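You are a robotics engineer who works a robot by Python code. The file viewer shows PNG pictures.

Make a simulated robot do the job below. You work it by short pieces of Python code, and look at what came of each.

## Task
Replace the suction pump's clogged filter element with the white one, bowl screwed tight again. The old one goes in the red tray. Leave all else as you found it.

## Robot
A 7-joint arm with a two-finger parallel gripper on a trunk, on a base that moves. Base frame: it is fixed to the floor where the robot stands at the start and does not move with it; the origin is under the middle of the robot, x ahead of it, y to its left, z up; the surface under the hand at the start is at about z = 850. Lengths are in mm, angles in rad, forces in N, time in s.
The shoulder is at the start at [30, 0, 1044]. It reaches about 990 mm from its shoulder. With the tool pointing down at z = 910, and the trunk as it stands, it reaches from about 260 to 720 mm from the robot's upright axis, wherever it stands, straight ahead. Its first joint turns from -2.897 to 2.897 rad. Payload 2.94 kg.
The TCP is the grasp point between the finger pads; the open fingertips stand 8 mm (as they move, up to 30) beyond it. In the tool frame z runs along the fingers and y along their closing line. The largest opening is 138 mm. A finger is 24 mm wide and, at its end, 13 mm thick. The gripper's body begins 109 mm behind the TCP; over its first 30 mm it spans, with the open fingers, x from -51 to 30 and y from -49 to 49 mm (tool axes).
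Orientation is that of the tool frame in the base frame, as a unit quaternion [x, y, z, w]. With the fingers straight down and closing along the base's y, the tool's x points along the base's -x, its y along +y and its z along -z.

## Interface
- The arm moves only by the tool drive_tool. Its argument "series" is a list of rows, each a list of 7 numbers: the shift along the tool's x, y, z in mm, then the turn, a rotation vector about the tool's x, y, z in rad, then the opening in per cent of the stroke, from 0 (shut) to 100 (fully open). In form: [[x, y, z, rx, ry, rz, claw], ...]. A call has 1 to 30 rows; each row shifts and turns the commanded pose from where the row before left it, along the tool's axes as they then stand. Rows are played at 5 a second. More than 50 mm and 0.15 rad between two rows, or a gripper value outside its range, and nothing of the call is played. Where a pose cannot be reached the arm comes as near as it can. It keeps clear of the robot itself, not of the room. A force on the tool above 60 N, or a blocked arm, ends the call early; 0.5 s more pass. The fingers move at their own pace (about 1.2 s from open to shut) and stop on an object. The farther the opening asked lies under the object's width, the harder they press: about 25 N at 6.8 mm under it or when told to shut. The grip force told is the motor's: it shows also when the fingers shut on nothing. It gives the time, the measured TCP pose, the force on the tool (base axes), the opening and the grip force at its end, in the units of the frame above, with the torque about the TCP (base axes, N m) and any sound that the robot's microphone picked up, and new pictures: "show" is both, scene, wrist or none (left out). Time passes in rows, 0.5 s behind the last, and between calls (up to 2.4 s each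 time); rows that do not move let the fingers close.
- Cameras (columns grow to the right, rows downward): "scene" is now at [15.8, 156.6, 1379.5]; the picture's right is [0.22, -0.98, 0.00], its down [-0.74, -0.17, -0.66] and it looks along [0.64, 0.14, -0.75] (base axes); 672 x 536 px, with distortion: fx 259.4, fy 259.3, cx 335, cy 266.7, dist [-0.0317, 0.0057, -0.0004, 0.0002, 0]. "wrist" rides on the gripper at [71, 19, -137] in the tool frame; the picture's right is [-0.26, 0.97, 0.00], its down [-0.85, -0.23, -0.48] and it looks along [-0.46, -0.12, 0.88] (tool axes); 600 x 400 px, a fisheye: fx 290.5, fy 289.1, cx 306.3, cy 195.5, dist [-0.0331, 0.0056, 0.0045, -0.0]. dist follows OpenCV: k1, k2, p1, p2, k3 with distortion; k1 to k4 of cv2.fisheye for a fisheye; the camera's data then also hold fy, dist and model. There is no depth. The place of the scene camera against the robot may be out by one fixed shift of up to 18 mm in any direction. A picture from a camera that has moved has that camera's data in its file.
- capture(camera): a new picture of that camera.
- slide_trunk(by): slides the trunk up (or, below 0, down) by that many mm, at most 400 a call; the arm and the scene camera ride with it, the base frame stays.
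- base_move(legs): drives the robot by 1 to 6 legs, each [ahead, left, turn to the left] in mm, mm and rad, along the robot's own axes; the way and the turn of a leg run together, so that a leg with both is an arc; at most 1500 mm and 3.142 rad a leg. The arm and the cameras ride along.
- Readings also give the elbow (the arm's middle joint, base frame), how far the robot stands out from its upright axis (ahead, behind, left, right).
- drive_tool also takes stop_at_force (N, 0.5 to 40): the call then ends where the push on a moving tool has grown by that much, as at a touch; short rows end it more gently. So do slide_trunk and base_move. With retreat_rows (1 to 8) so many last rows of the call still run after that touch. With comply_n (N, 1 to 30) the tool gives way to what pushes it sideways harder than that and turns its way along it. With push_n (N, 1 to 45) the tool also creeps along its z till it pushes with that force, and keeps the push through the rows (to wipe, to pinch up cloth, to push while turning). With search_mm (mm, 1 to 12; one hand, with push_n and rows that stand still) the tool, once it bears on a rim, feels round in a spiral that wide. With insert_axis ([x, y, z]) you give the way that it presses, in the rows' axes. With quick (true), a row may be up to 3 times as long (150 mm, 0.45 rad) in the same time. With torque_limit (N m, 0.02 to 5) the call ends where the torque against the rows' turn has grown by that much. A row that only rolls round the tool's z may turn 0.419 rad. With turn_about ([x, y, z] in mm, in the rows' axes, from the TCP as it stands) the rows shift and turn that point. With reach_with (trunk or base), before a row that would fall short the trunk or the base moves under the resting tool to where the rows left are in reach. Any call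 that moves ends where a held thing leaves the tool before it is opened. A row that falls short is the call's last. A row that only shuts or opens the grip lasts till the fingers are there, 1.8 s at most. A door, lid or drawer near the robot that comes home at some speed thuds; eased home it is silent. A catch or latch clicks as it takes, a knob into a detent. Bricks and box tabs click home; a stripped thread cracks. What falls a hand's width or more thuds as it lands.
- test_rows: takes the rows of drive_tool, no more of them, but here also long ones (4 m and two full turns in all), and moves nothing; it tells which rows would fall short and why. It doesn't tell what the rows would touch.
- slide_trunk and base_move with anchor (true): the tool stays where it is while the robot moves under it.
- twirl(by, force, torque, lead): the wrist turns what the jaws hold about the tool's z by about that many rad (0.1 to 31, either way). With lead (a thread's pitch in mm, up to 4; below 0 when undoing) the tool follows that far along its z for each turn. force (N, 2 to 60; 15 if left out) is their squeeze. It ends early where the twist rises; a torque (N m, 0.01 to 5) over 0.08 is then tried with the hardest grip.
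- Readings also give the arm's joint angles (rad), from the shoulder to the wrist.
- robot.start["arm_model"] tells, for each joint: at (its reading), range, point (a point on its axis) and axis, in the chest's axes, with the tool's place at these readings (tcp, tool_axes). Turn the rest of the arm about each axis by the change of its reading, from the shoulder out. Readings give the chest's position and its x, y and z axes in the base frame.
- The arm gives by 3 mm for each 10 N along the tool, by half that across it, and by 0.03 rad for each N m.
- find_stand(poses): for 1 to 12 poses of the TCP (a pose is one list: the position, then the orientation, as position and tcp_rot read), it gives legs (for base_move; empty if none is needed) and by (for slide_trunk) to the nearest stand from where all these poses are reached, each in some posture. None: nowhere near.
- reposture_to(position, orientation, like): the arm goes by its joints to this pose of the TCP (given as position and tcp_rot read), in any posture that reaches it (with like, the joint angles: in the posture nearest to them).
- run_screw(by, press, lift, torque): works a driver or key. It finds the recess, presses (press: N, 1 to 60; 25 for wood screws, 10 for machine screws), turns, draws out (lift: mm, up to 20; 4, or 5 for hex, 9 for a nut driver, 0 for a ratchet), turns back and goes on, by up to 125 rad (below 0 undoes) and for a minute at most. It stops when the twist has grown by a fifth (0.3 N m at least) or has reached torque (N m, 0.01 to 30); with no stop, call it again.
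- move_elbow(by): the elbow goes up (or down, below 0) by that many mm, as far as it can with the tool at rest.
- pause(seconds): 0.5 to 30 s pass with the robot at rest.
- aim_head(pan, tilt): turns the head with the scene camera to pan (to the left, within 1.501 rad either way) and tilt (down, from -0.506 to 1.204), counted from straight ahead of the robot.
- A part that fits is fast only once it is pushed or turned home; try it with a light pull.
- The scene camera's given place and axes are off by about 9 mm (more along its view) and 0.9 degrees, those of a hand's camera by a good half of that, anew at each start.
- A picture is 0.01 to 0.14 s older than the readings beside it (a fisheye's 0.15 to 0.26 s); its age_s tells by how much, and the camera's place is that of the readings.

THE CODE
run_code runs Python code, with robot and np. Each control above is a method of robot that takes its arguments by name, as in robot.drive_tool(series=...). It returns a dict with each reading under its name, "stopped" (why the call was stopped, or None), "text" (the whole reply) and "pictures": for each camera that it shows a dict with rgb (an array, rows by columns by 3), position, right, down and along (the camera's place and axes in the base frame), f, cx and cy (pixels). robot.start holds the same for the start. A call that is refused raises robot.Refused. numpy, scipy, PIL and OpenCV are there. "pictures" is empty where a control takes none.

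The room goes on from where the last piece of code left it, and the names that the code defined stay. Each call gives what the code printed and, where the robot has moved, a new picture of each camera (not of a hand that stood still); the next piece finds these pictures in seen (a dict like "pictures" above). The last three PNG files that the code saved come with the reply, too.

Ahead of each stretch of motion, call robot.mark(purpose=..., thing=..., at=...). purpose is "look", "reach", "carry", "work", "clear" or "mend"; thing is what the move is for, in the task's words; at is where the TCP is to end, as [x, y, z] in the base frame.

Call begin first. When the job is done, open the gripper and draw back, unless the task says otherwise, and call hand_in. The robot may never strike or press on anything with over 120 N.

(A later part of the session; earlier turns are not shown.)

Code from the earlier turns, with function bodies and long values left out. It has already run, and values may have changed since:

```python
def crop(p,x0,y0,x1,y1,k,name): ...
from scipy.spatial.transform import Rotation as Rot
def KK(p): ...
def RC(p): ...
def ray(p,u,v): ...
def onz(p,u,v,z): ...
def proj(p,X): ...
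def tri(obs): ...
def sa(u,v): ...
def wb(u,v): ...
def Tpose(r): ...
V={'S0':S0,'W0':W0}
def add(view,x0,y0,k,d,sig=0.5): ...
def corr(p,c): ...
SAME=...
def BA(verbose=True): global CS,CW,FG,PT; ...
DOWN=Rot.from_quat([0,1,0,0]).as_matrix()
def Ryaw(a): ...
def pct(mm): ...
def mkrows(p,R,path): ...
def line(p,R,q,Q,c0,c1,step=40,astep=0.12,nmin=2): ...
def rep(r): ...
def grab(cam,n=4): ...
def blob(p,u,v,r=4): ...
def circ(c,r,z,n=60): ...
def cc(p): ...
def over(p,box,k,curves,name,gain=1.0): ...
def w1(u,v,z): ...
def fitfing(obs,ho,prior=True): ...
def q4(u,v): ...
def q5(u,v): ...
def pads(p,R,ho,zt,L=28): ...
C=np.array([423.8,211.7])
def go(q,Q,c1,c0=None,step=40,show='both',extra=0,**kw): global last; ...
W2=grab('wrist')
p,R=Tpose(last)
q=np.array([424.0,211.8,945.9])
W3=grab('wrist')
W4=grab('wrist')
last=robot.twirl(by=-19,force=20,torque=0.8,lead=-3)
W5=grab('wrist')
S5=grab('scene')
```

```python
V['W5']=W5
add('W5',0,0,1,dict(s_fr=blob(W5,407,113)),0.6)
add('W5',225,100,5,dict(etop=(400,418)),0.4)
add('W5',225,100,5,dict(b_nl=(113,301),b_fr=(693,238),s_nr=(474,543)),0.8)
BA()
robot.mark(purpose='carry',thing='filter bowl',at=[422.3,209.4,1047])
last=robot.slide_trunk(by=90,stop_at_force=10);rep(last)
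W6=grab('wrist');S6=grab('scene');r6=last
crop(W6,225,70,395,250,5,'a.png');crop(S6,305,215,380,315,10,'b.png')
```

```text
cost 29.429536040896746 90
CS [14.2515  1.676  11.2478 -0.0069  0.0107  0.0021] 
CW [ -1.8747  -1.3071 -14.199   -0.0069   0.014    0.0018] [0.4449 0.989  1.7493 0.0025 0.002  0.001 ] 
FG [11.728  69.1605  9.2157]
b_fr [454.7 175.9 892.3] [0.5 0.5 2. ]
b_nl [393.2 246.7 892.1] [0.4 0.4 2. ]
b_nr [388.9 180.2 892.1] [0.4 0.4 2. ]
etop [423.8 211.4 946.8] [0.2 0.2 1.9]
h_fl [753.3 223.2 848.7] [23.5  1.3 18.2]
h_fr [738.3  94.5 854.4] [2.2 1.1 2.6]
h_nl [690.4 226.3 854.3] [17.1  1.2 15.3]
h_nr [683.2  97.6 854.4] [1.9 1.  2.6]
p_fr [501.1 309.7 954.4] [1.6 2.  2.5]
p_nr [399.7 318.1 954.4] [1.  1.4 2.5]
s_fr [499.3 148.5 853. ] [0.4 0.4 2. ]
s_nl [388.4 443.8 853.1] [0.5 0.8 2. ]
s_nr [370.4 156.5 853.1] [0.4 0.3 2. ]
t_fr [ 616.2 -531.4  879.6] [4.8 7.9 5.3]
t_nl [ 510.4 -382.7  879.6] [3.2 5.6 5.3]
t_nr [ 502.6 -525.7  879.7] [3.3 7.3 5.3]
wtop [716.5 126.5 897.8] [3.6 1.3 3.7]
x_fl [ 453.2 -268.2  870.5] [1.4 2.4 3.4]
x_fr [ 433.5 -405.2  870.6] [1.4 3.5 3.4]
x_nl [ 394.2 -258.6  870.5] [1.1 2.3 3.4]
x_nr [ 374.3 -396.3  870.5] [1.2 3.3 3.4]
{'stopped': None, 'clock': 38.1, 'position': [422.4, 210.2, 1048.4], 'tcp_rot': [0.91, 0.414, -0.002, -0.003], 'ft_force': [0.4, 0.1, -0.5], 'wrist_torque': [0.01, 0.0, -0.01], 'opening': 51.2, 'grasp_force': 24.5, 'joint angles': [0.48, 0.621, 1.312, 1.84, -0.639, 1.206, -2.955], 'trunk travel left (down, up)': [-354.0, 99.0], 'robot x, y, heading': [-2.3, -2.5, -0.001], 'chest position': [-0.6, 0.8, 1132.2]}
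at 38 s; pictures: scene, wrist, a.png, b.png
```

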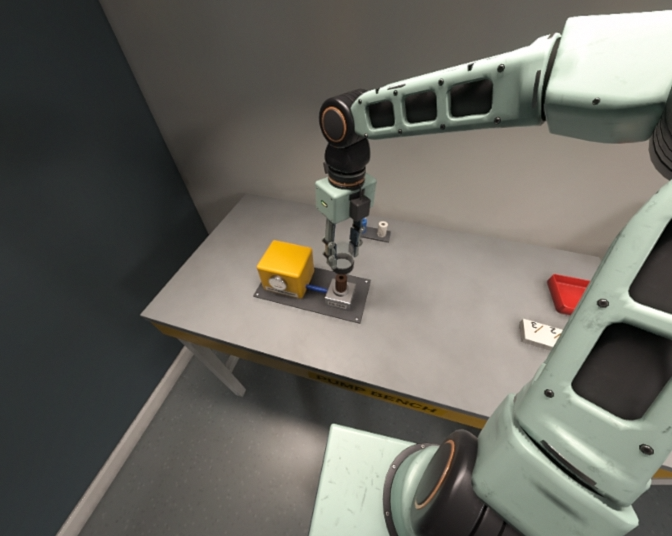

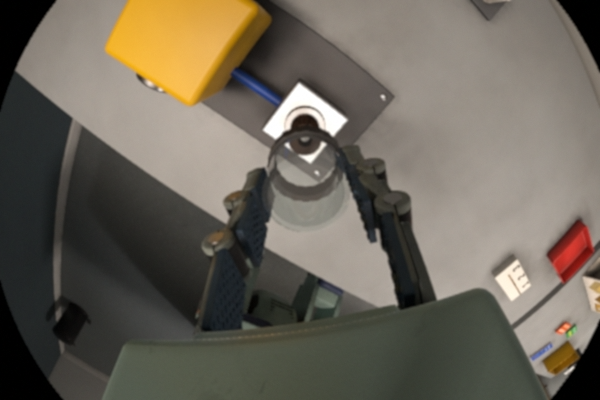

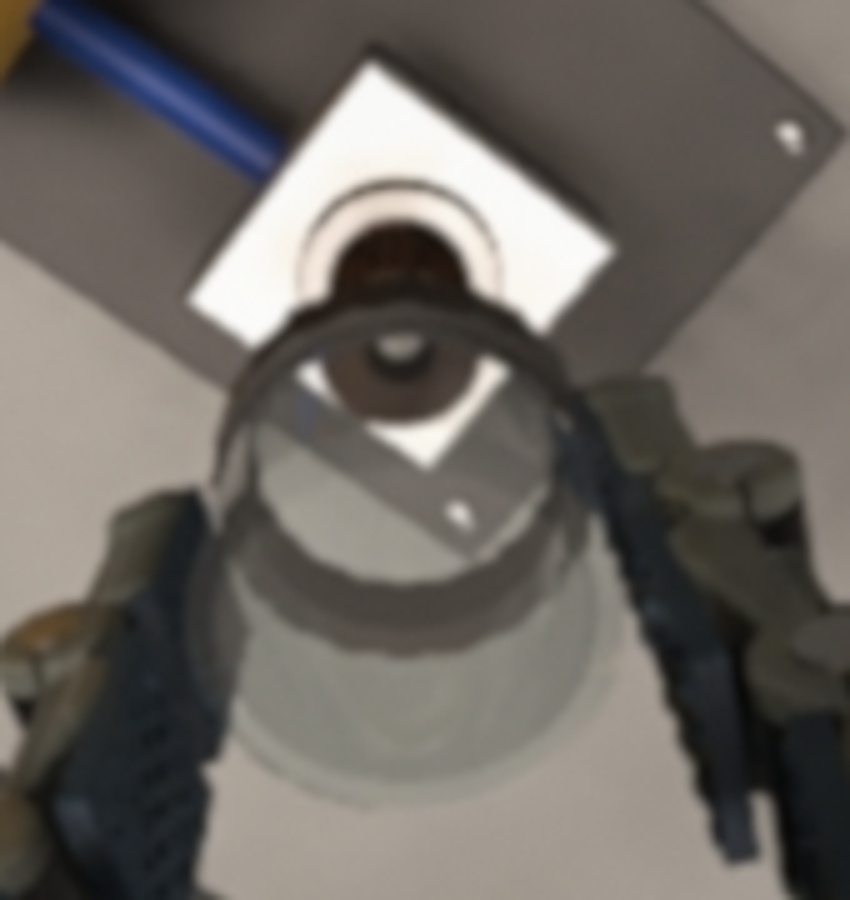

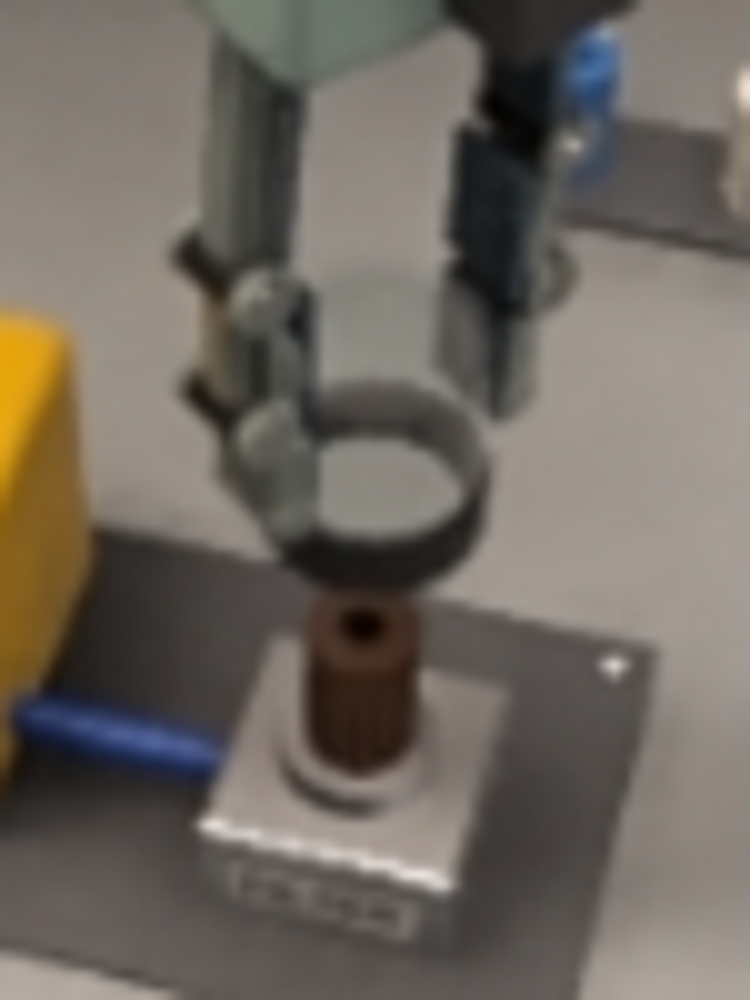

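```python
from scipy.interpolate import BSpline
def yawof(R): 
    M=R@DOWN.T; return np.arctan2(M[1,0],M[0,0])
def curve(p,R,vias,Q,c0,c1,step=42,astep=0.135,t0=0.,t1=1.,ct=(0,1)):
    P=np.array([p]+[np.array(v,float) for v in vias]);k=min(2,len(P)-1)
    sp=BSpline(np.r_[[0]*k,np.linspace(0,1,len(P)-k+1),[1]*k],P,k)
    D=sp(np.linspace(0,1,500));L=np.r_[0,np.cumsum(np.linalg.norm(np.diff(D,axis=0),axis=1))]
    rv=Rot.from_matrix(R.T@Q).as_rotvec()
    def prof(t,a=.25):
        v=1/(1-a); return v*t*t/(2*a) if t<a else (1-v*(1-t)**2/(2*a) if t>1-a else v*(t-a/2))
    n=max(3,int(np.ceil(1.334*max(L[-1]/step,np.linalg.norm(rv)/astep/(t1-t0)))))
    out=[]
    for i in range(1,n+1):
        t=prof(i/n);q=np.array([np.interp(t*L[-1],L,D[:,j]) for j in range(3)]);u=np.clip((t-t0)/(t1-t0),0,1)
        out.append((q,R@Rot.from_rotvec(rv*u).as_matrix(),c0+(c1-c0)*np.clip((t-ct[0])/(ct[1]-ct[0]),0,1)))
    return out
def play(path,test=True,**kw):
    global last
    p,R=Tpose(last);rows=mkrows(p,R,path)
    if test:
        t=robot.test_rows(series=rows)['text']
        if 'every row' not in t: print(len(rows),t);raise SystemError('not in reach')
    last=robot.drive_tool(series=rows,**kw);rep(last);return last
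B=np.array([445,60.])
robot.mark(purpose='carry',thing='filter bowl',at=[*B,902])
p,R=Tpose(last)
play(curve(p,R,[[*B,1048],[*B,918]],Ryaw(2.3),pct(30),pct(30)))
r7=last;W7=grab('wrist');S7=grab('scene')
p,R=Tpose(last)
play([([*B,z],Ryaw(2.3),pct(30)) for z in np.arange(916,893,-2.)],stop_at_force=3)
crop(grab('scene'),310,230,440,340,8,'a.png');crop(W7,0,0,400,260,3,'b.png')
```

```text
{'stopped': None, 'clock': 41.8, 'position': [445.4, 60.0, 916.9], 'tcp_rot': [0.913, -0.408, 0.003, 0.001], 'ft_force': [1.5, 0.5, 0.0], 'wrist_torque': [0.04, -0.01, 0.0], 'opening': 51.2, 'grasp_force': 24.5, 'joint angles': [0.508, 0.564, 0.789, 2.066, -0.597, 0.745, -1.641], "joints allow a turn about the tool's z of": [6.109, -1.745], 'trunk travel left (down, up)': [-354.0, 99.0], 'robot x, y, heading': [-2.3, -2.5, -0.001], 'chest position': [0.1, 0.1, 1134.3]}
{'stopped': "stopped in row 10: the force on the tool changed by as much as was asked; the commanded pose now lies on the row's line, as far along as the tool got", 'clock': 44.3, 'position': [444.2, 60.7, 901.5], 'tcp_rot': [0.913, -0.408, -0.003, 0.0], 'ft_force': [0.0, -0.5, -0.3], 'wrist_torque': [0.01, -0.05, 0.01], 'opening': 51.2, 'grasp_force': 24.3, 'joint angles': [0.489, 0.597, 0.764, 2.066, -0.618, 0.724, -1.627], "joints allow a turn about the tool's z of": [6.109, -1.745], 'trunk travel left (down, up)': [-355.0, 99.0], 'robot x, y, heading': [-2.3, -2.5, -0.001], 'chest position': [0.1, -0.0, 1134.3], 'stopped in row 10': "the force on the tool changed by as much as was asked; the commanded pose now lies on the row's line, as far along as the tool got"}
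at 44 s; pictures: scene, wrist, a.png, b.png
```

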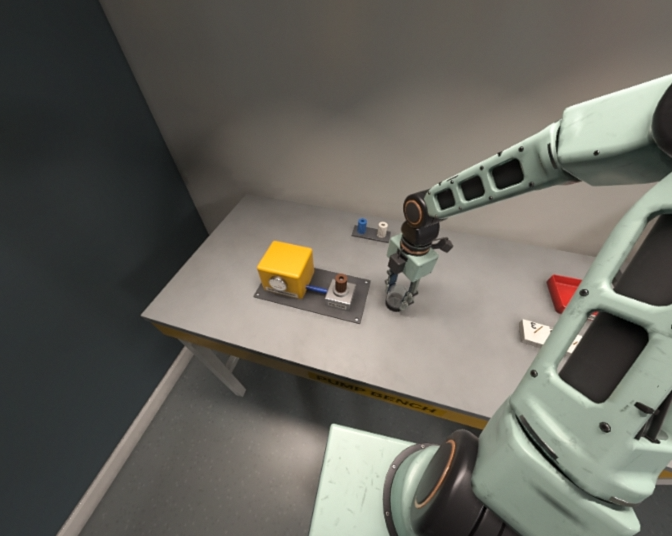

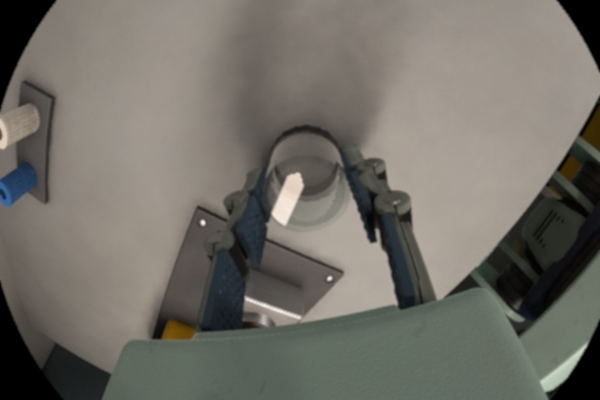

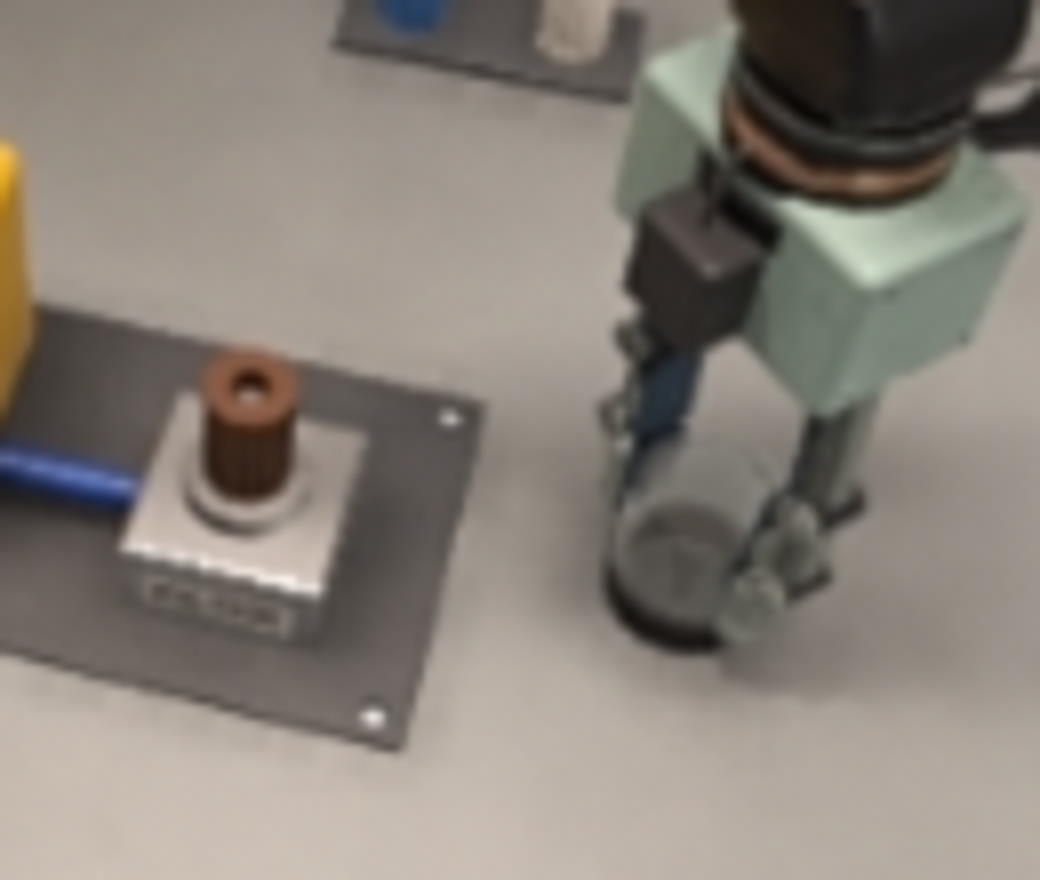

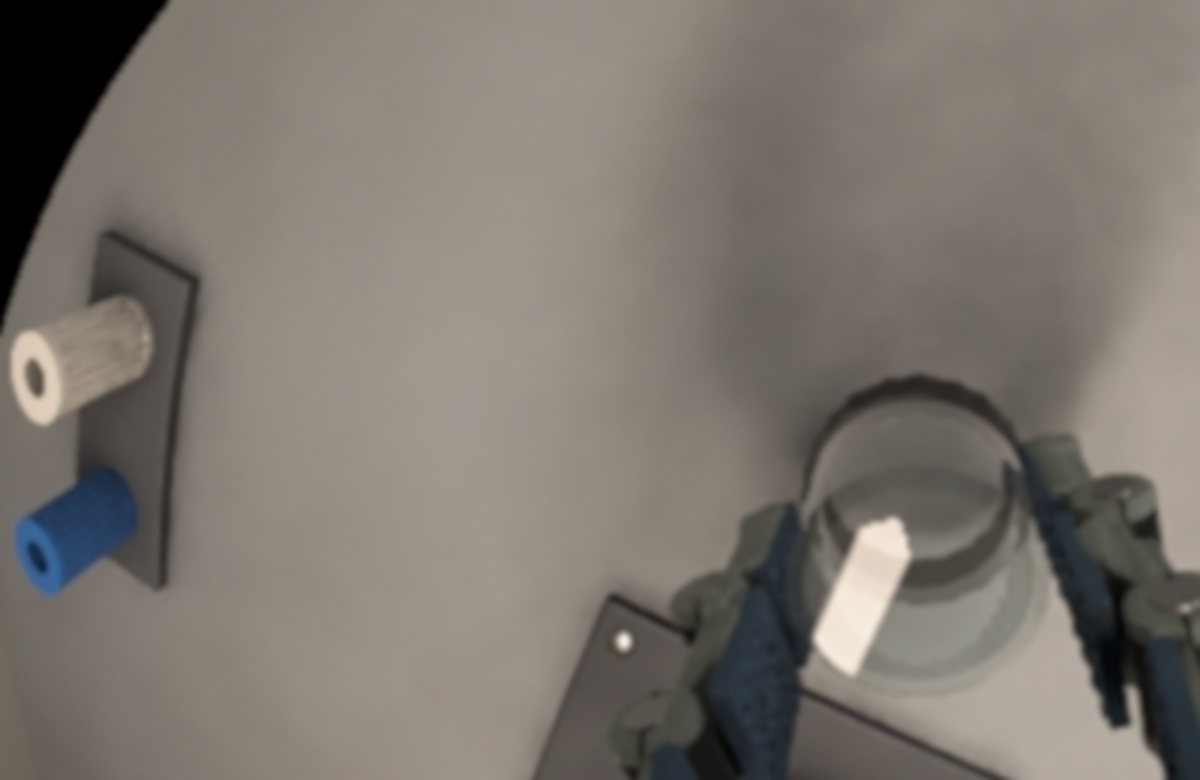

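```python
r8=last;Bp,BR=Tpose(last)
V['W7']=W7
add('W7',0,0,3,dict(wtop=(35,377),btop=(37,556),s_fr=(622,641)),0.5)
add('W7',0,0,3,dict(h_nr=(193,283),h_fr=(104,235),h_nl=(158,588)),0.8)
add('S0',235,180,6,dict(btop=(780,108)),0.5)
SAME+= [('h_nr','h_nl'),('h_nr','h_fl')]
BA()
C=PT['etop'][:2].copy()
robot.mark(purpose='clear',thing='filter bowl',at=[*Bp[:2],901.5])
last=robot.drive_tool(series=[[0,0,0,0,0,0,pct(68)]]);rep(last)
robot.mark(purpose='reach',thing='old filter element',at=[*C,952])
p,R=Tpose(last)
path=curve(p,R,[[*p[:2],930],[*p[:2],1005],[*C,1010],[*C,970],[*C,952]],Ryaw(1.57),pct(68),pct(52),step=28,t0=.15,t1=.85,ct=(.3,.7))
for q in path: print(q[0].round(1))
r9=play(path)
W9=grab('wrist');S9=grab('scene')
cv=[circ(C,15,947),circ(C,15,902),circ(C,21,902),circ(C,21,892),circ(C,6,947),circ(C,4.5,938)]
over(W9,(225,100,395,270),6,cv,'a.png');over(S9,(305,240,420,325),9,cv,'b.png')
```

```text
cost 34.825370949278394 103
CS [14.5346  1.2447 11.298  -0.0078  0.0104  0.0019] 
CW [ -1.7417  -1.0865 -13.8771  -0.0063   0.0135   0.0014] [0.326  0.9456 1.7235 0.0018 0.0012 0.001 ] 
FG [11.6948 68.9919  9.0228]
b_fr [454.7 175.8 892.3] [0.5 0.5 2. ]
b_nl [393.3 246.6 892.1] [0.4 0.4 2. ]
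b_nr [389.1 180.2 892.1] [0.4 0.4 2. ]
btop [721.6 196.5 897.8] [2.4 1.9 2.6]
etop [423.9 211.3 946.9] [0.2 0.2 1.9]
h_fl [749.2 223.1 851.5] [2.4 1.2 2.2]
h_fr [740.   94.  851.6] [1.4 0.8 2.2]
h_nl [694.7 226.  851.4] [1.3 1.  2.2]
h_nr [685.2  96.9 851.5] [1.2 0.7 2.1]
p_fr [501.2 309.6 954.1] [1.5 2.  2.5]
p_nr [399.9 318.  954. ] [1.  1.4 2.5]
s_fr [499.7 148.3 852.3] [0.3 0.3 1.9]
s_nl [388.6 443.9 852.6] [0.5 0.7 2. ]
s_nr [370.5 156.4 852.5] [0.3 0.3 1.9]
t_fr [ 616.2 -531.2  879.6] [4.6 7.5 5.2]
t_nl [ 510.5 -382.7  879.6] [3.1 5.4 5.2]
t_nr [ 502.8 -525.7  879.6] [3.1 7.  5.2]
wtop [718.3 126.6 896.2] [2.3 1.2 2.6]
x_fl [ 453.3 -268.2  870.5] [1.3 2.3 3.3]
x_fr [ 433.6 -405.3  870.5] [1.3 3.3 3.3]
x_nl [ 394.3 -258.7  870.5] [1.  2.1 3.3]
x_nr [ 374.5 -396.4  870.5] [1.1 3.1 3.3]
{'stopped': None, 'clock': 44.8, 'position': [444.1, 60.7, 901.4], 'tcp_rot': [0.913, -0.408, -0.003, 0.0], 'ft_force': [0.1, 0.1, 0.3], 'mean force': [0.03, 0.05, 0.25], 'wrist_torque': [-0.01, 0.01, 0.0], 'opening': 68.1, 'grasp_force': 0.1, 'joint angles': [0.489, 0.597, 0.764, 2.066, -0.618, 0.724, -1.627], "joints allow a turn about the tool's z of": [6.109, -1.745], 'trunk travel left (down, up)': [-355.0, 99.0], 'robot x, y, heading': [-2.3, -2.5, -0.001], 'chest position': [0.1, -0.0, 1134.3]}
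[444.1  60.7 905.2]
[444.1  60.7 916.7]
[444.1  60.7 935.9]
[444.1  60.7 961.8]
[443.2  67.6 987. ]
[ 440.1   90.1 1000.7]
[ 436.6  116.1 1006.1]
[ 433.1  142.7 1007.7]
[ 429.5  169.3 1007.3]
[ 426.   195.6 1003.6]
[423.9 211.3 986.5]
[423.9 211.3 967.3]
[423.9 211.3 955.8]
[423.9 211.3 952. ]
{'stopped': None, 'clock': 47.9, 'position': [425.2, 211.4, 953.2], 'tcp_rot': [-0.706, 0.708, -0.001, -0.002], 'ft_force': [0.0, 0.1, 0.3], 'wrist_torque': [-0.01, 0.05, -0.03], 'opening': 52.9, 'grasp_force': 0.2, 'joint angles': [0.07, 0.517, 0.698, 1.939, -0.442, 0.845, -0.703], "joints allow a turn about the tool's z of": [4.887, -2.793], 'trunk travel left (down, up)': [-355.0, 99.0], 'robot x, y, heading': [-2.3, -2.5, -0.001], 'chest position': [0.2, -0.0, 1134.3]}
at 48 s; pictures: scene, wrist, a.png, b.png
```

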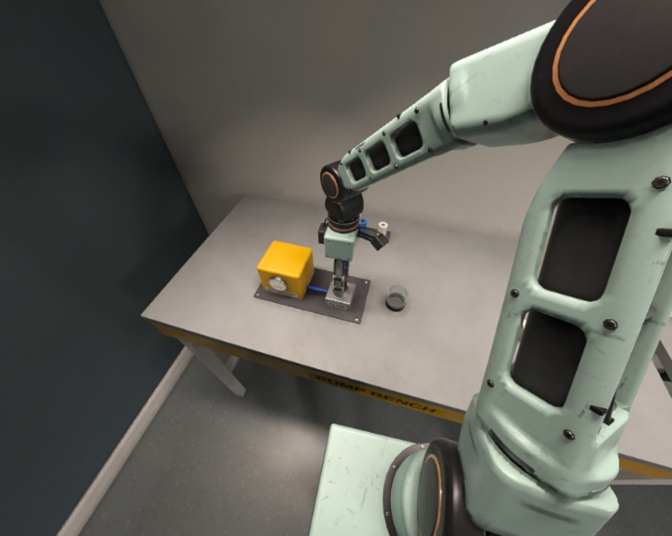

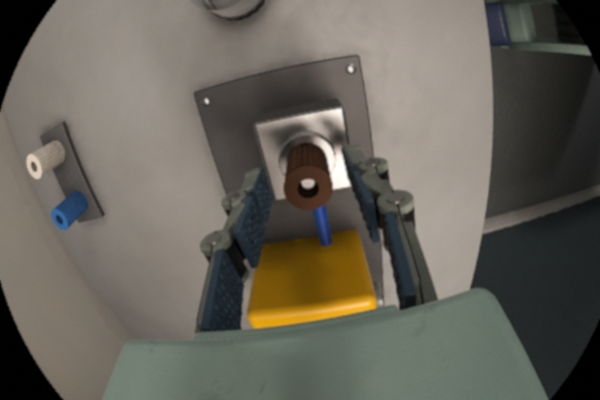

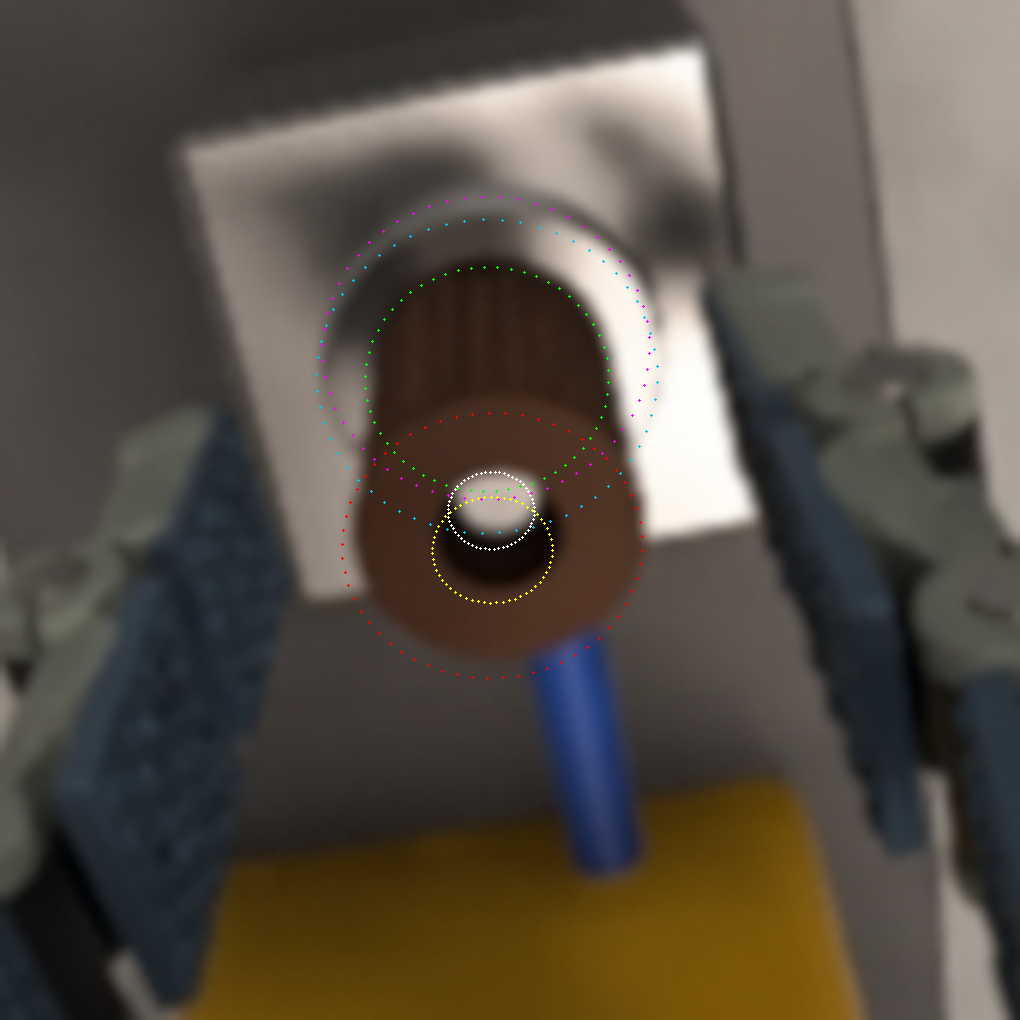

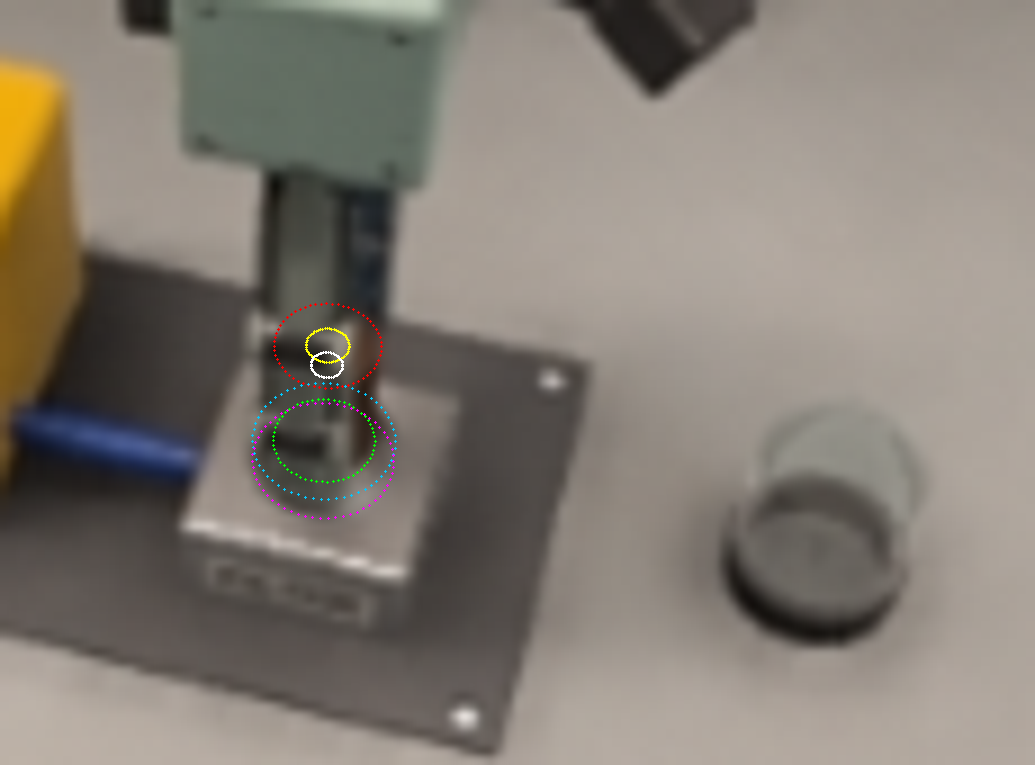

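```python
robot.mark(purpose='reach',thing='old filter element',at=[*C,952])
q=[424.2,211.0,952];Q=Ryaw(1.57)
r10=play([(q,Q,pct(40)),(q,Q,pct(26)),(q,Q,pct(26)),(q,Q,pct(26))])
W10=grab('wrist')
crop(W10,225,100,395,270,6,'a.png')
if r10['grasp_force']>6:
    robot.mark(purpose='work',thing='old filter element',at=[*C,1005])
    last=robot.drive_tool(series=[[0,0,-d,0,0,0,pct(26)] for d in [2,3,4,5,5,5,5,5,5,5,5,4]],stop_at_force=15);rep(last)
    r11=last;W11=grab('wrist');S11=grab('scene')
    crop(W11,225,100,395,270,6,'b.png');crop(S11,305,240,420,325,9,'c.png')
```

```text
{'stopped': None, 'clock': 49.2, 'position': [422.7, 211.9, 950.4], 'tcp_rot': [-0.706, 0.708, 0.002, 0.003], 'ft_force': [-0.1, 0.0, 0.2], 'mean force': [-0.25, -0.02, -0.06], 'wrist_torque': [0.0, 0.0, 0.0], 'opening': 29.9, 'grasp_force': 11.8, 'joint angles': [0.08, 0.511, 0.702, 1.955, -0.436, 0.827, -0.71], "joints allow a turn about the tool's z of": [4.887, -2.793], 'trunk travel left (down, up)': [-355.0, 99.0], 'robot x, y, heading': [-2.3, -2.5, -0.001], 'chest position': [0.1, -0.0, 1134.3]}
{'stopped': None, 'clock': 52.1, 'position': [422.9, 209.1, 1004.7], 'tcp_rot': [-0.706, 0.708, 0.001, 0.003], 'ft_force': [0.2, 0.2, 0.3], 'wrist_torque': [0.01, 0.03, 0.03], 'opening': 29.9, 'grasp_force': 12.0, 'joint angles': [0.134, 0.419, 0.759, 1.906, -0.347, 0.948, -0.784], "joints allow a turn about the tool's z of": [4.189, -2.793], 'trunk travel left (down, up)': [-355.0, 99.0], 'robot x, y, heading': [-2.3, -2.5, -0.001], 'chest position': [0.1, -0.0, 1134.3]}
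at 52 s; pictures: scene, wrist, a.png, b.png, c.png
```

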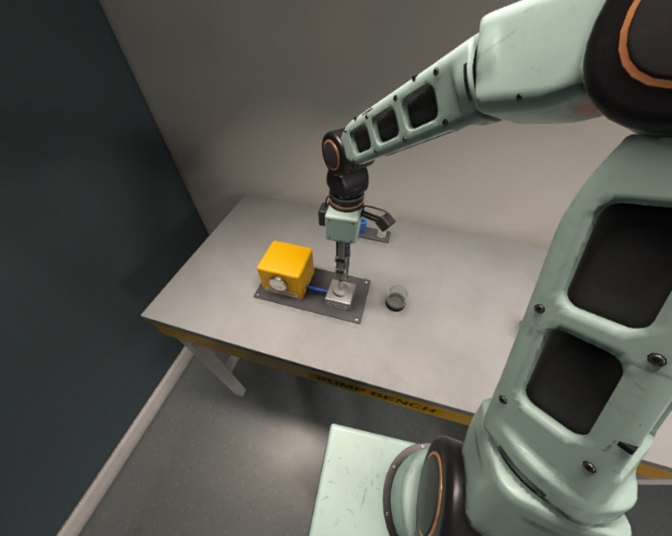

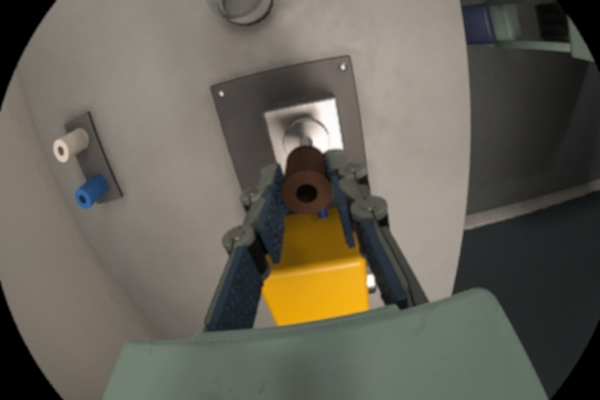

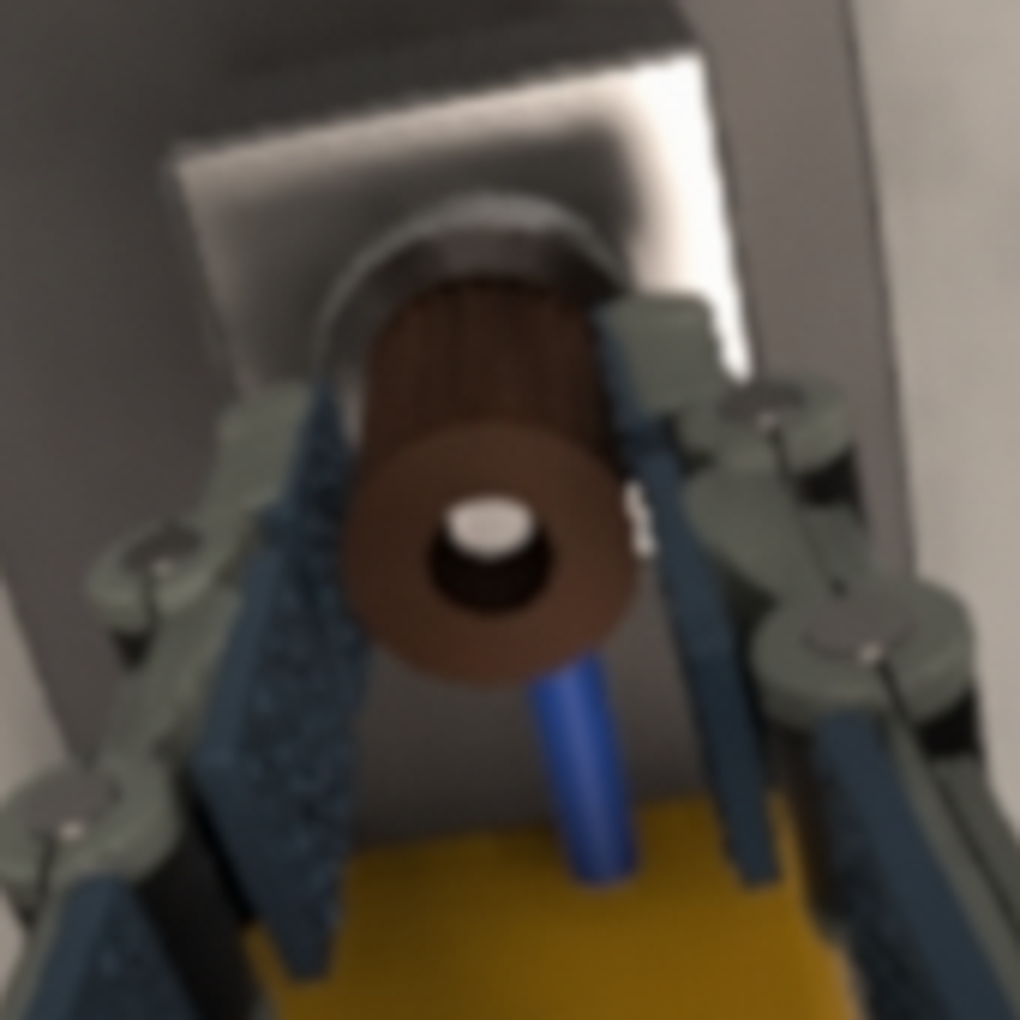

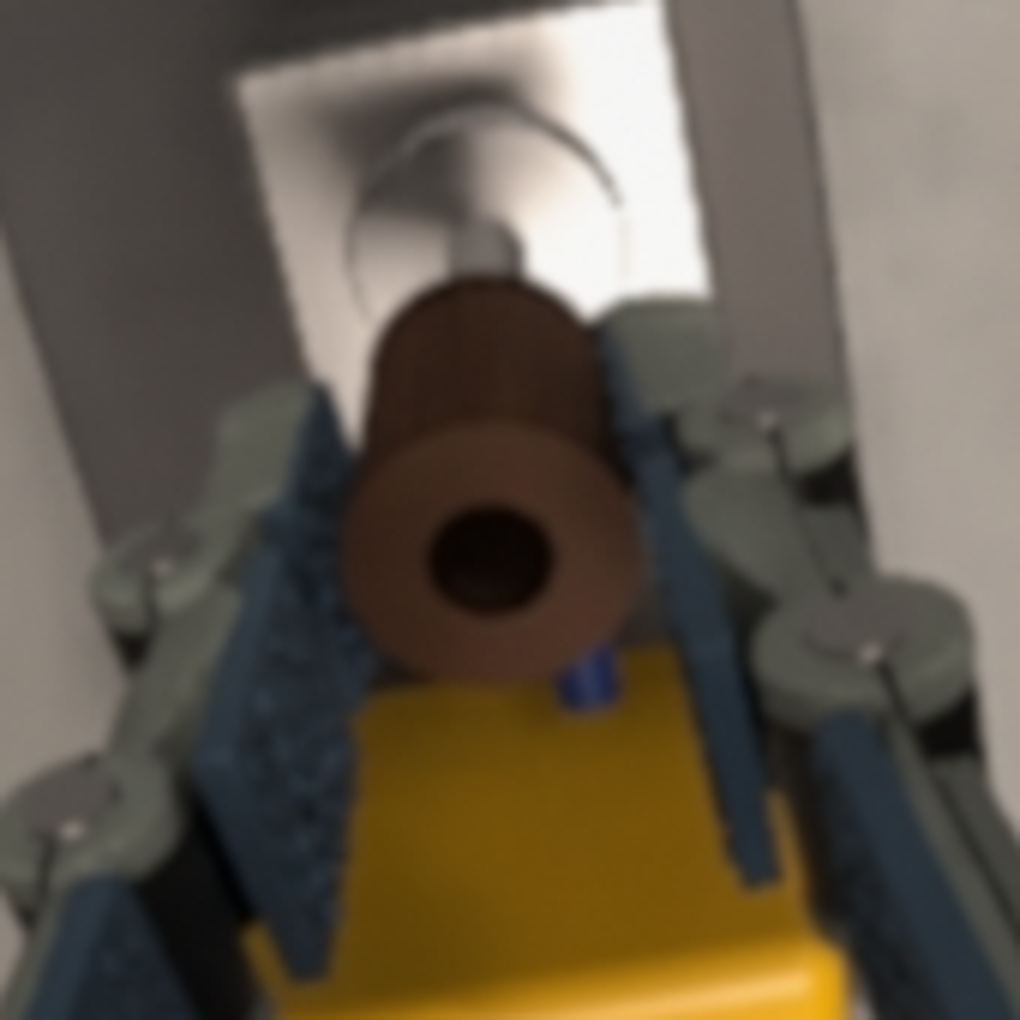

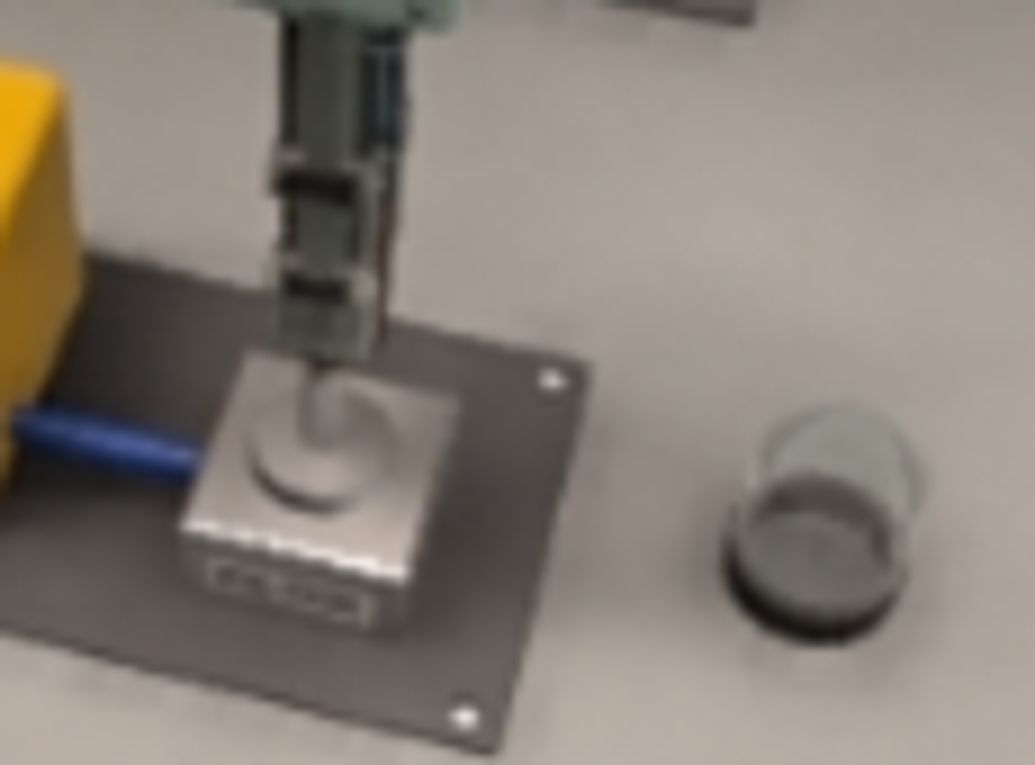

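```python
T=np.array([554,-448.])
robot.mark(purpose='carry',thing='old filter element',at=[*T,900])
p,R=Tpose(last)
r12=play(curve(p,R,[[440,120,1010],[*T,1010],[*T,940]],Ryaw(0.4),pct(26),pct(26),step=46))
W12=grab('wrist');S12=grab('scene')
tc=np.array([PT['t_nl'],PT['t_nr'],PT['t_fr'],PT['t_nl']+PT['t_fr']-PT['t_nr'],PT['t_nl']])
tl=np.vstack([np.linspace(tc[i],tc[i+1],20) for i in range(4)])
over(W12,(150,30,470,280),3,[circ(T,15,850),tl],'a.png')
```

```text
{'stopped': None, 'clock': 56.6, 'position': [556.2, -445.4, 939.7], 'tcp_rot': [-0.203, 0.979, 0.001, -0.001], 'ft_force': [0.4, -0.4, -0.8], 'wrist_torque': [0.02, 0.01, -0.01], 'opening': 29.9, 'grasp_force': 12.7, 'joint angles': [0.789, 1.155, 0.283, 0.641, -0.265, 1.37, -1.025], "joints allow a turn about the tool's z of": [4.189, -2.094], 'trunk travel left (down, up)': [-355.0, 99.0], 'robot x, y, heading': [-2.3, -2.5, -0.001], 'chest position': [0.1, 0.1, 1134.4]}
at 57 s; pictures: scene, wrist, a.png
```

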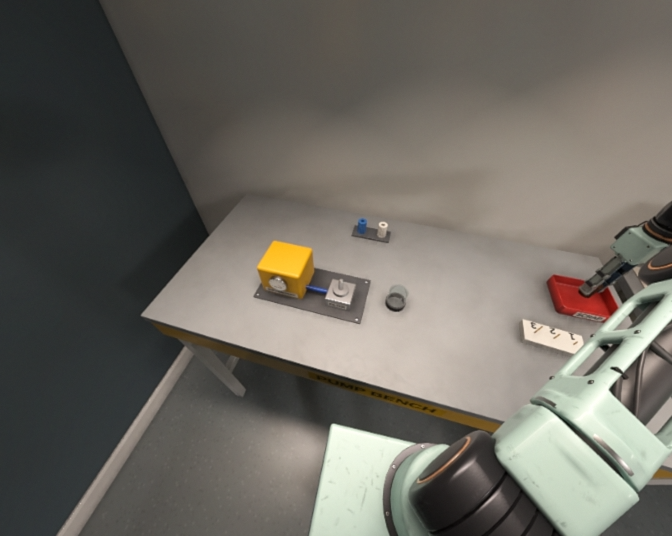

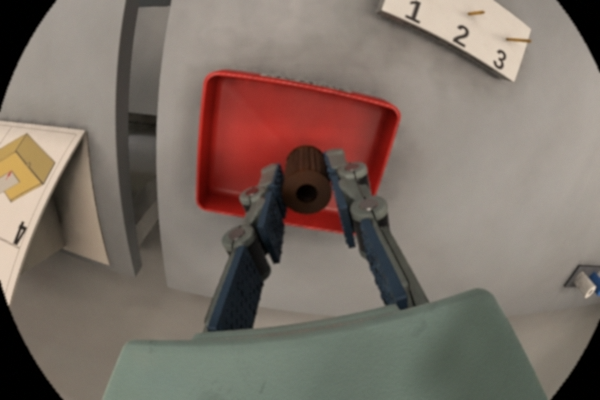

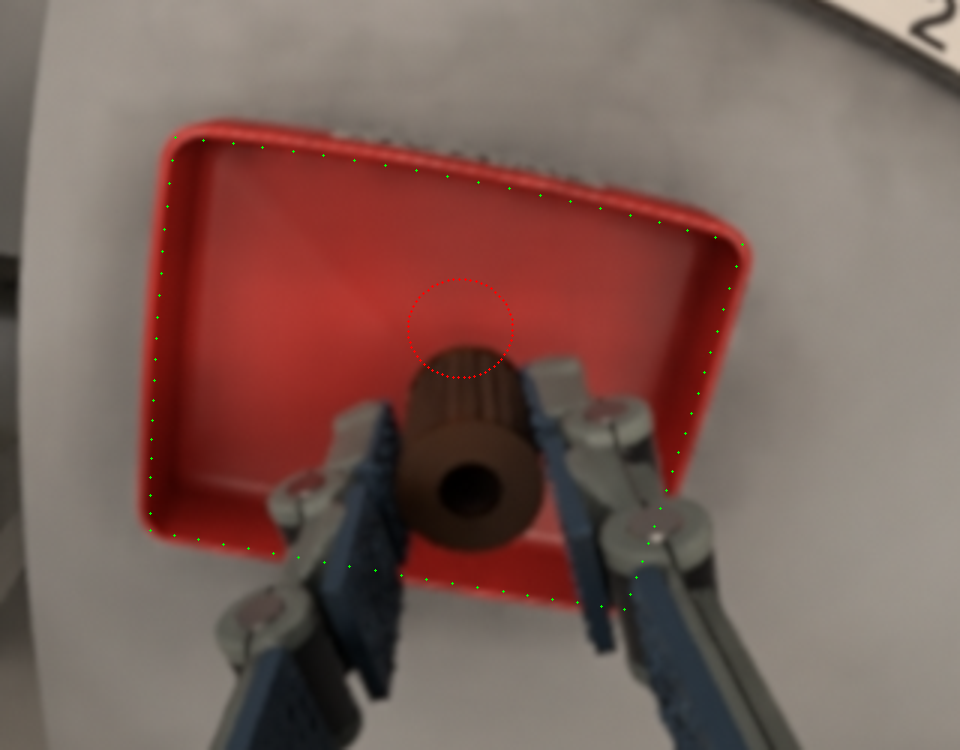

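```python
robot.mark(purpose='carry',thing='old filter element',at=[*T,900])
last=robot.drive_tool(series=[[0,0,d,0,0,0,pct(26)] for d in [5]*6+[3]+[2]*8],stop_at_force=3);rep(last);r13=last
V['S12']=S12;V['W9']=W9;V['W11']=W11
add('W9',0,0,1,dict(s_fr=blob(W9,206,101),s_nr=blob(W9,351,69)),0.6)
add('W11',0,0,1,dict(s_fr=blob(W11,221,93),s_nr=blob(W11,343,66)),0.6)
cv=[circ(C,21,902),circ(C,4.5,902),circ(C,4.5,938)]
over(S12,(318,268,362,312),20,cv,'a.png')
crop(W11,40,100,130,220,8,'b.png');crop(S12,345,210,400,250,16,'c.png')
```

```text
{'stopped': "stopped in row 12: the force on the tool changed by as much as was asked; the commanded pose now lies on the row's line, as far along as the tool got", 'clock': 59.6, 'position': [557.0, -446.4, 899.8], 'tcp_rot': [-0.199, 0.98, 0.001, -0.001], 'ft_force': [0.3, -1.5, -0.3], 'wrist_torque': [-0.03, -0.01, -0.01], 'opening': 29.9, 'grasp_force': 11.8, 'joint angles': [0.792, 1.19, 0.274, 0.684, -0.265, 1.292, -1.014], "joints allow a turn about the tool's z of": [4.189, -2.094], 'trunk travel left (down, up)': [-355.0, 99.0], 'robot x, y, heading': [-2.3, -2.5, -0.001], 'chest position': [0.1, -0.0, 1134.3], 'stopped in row 12': "the force on the tool changed by as much as was asked; the commanded pose now lies on the row's line, as far along as the tool got"}
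at 60 s; pictures: scene, wrist, a.png, b.png, c.png
```

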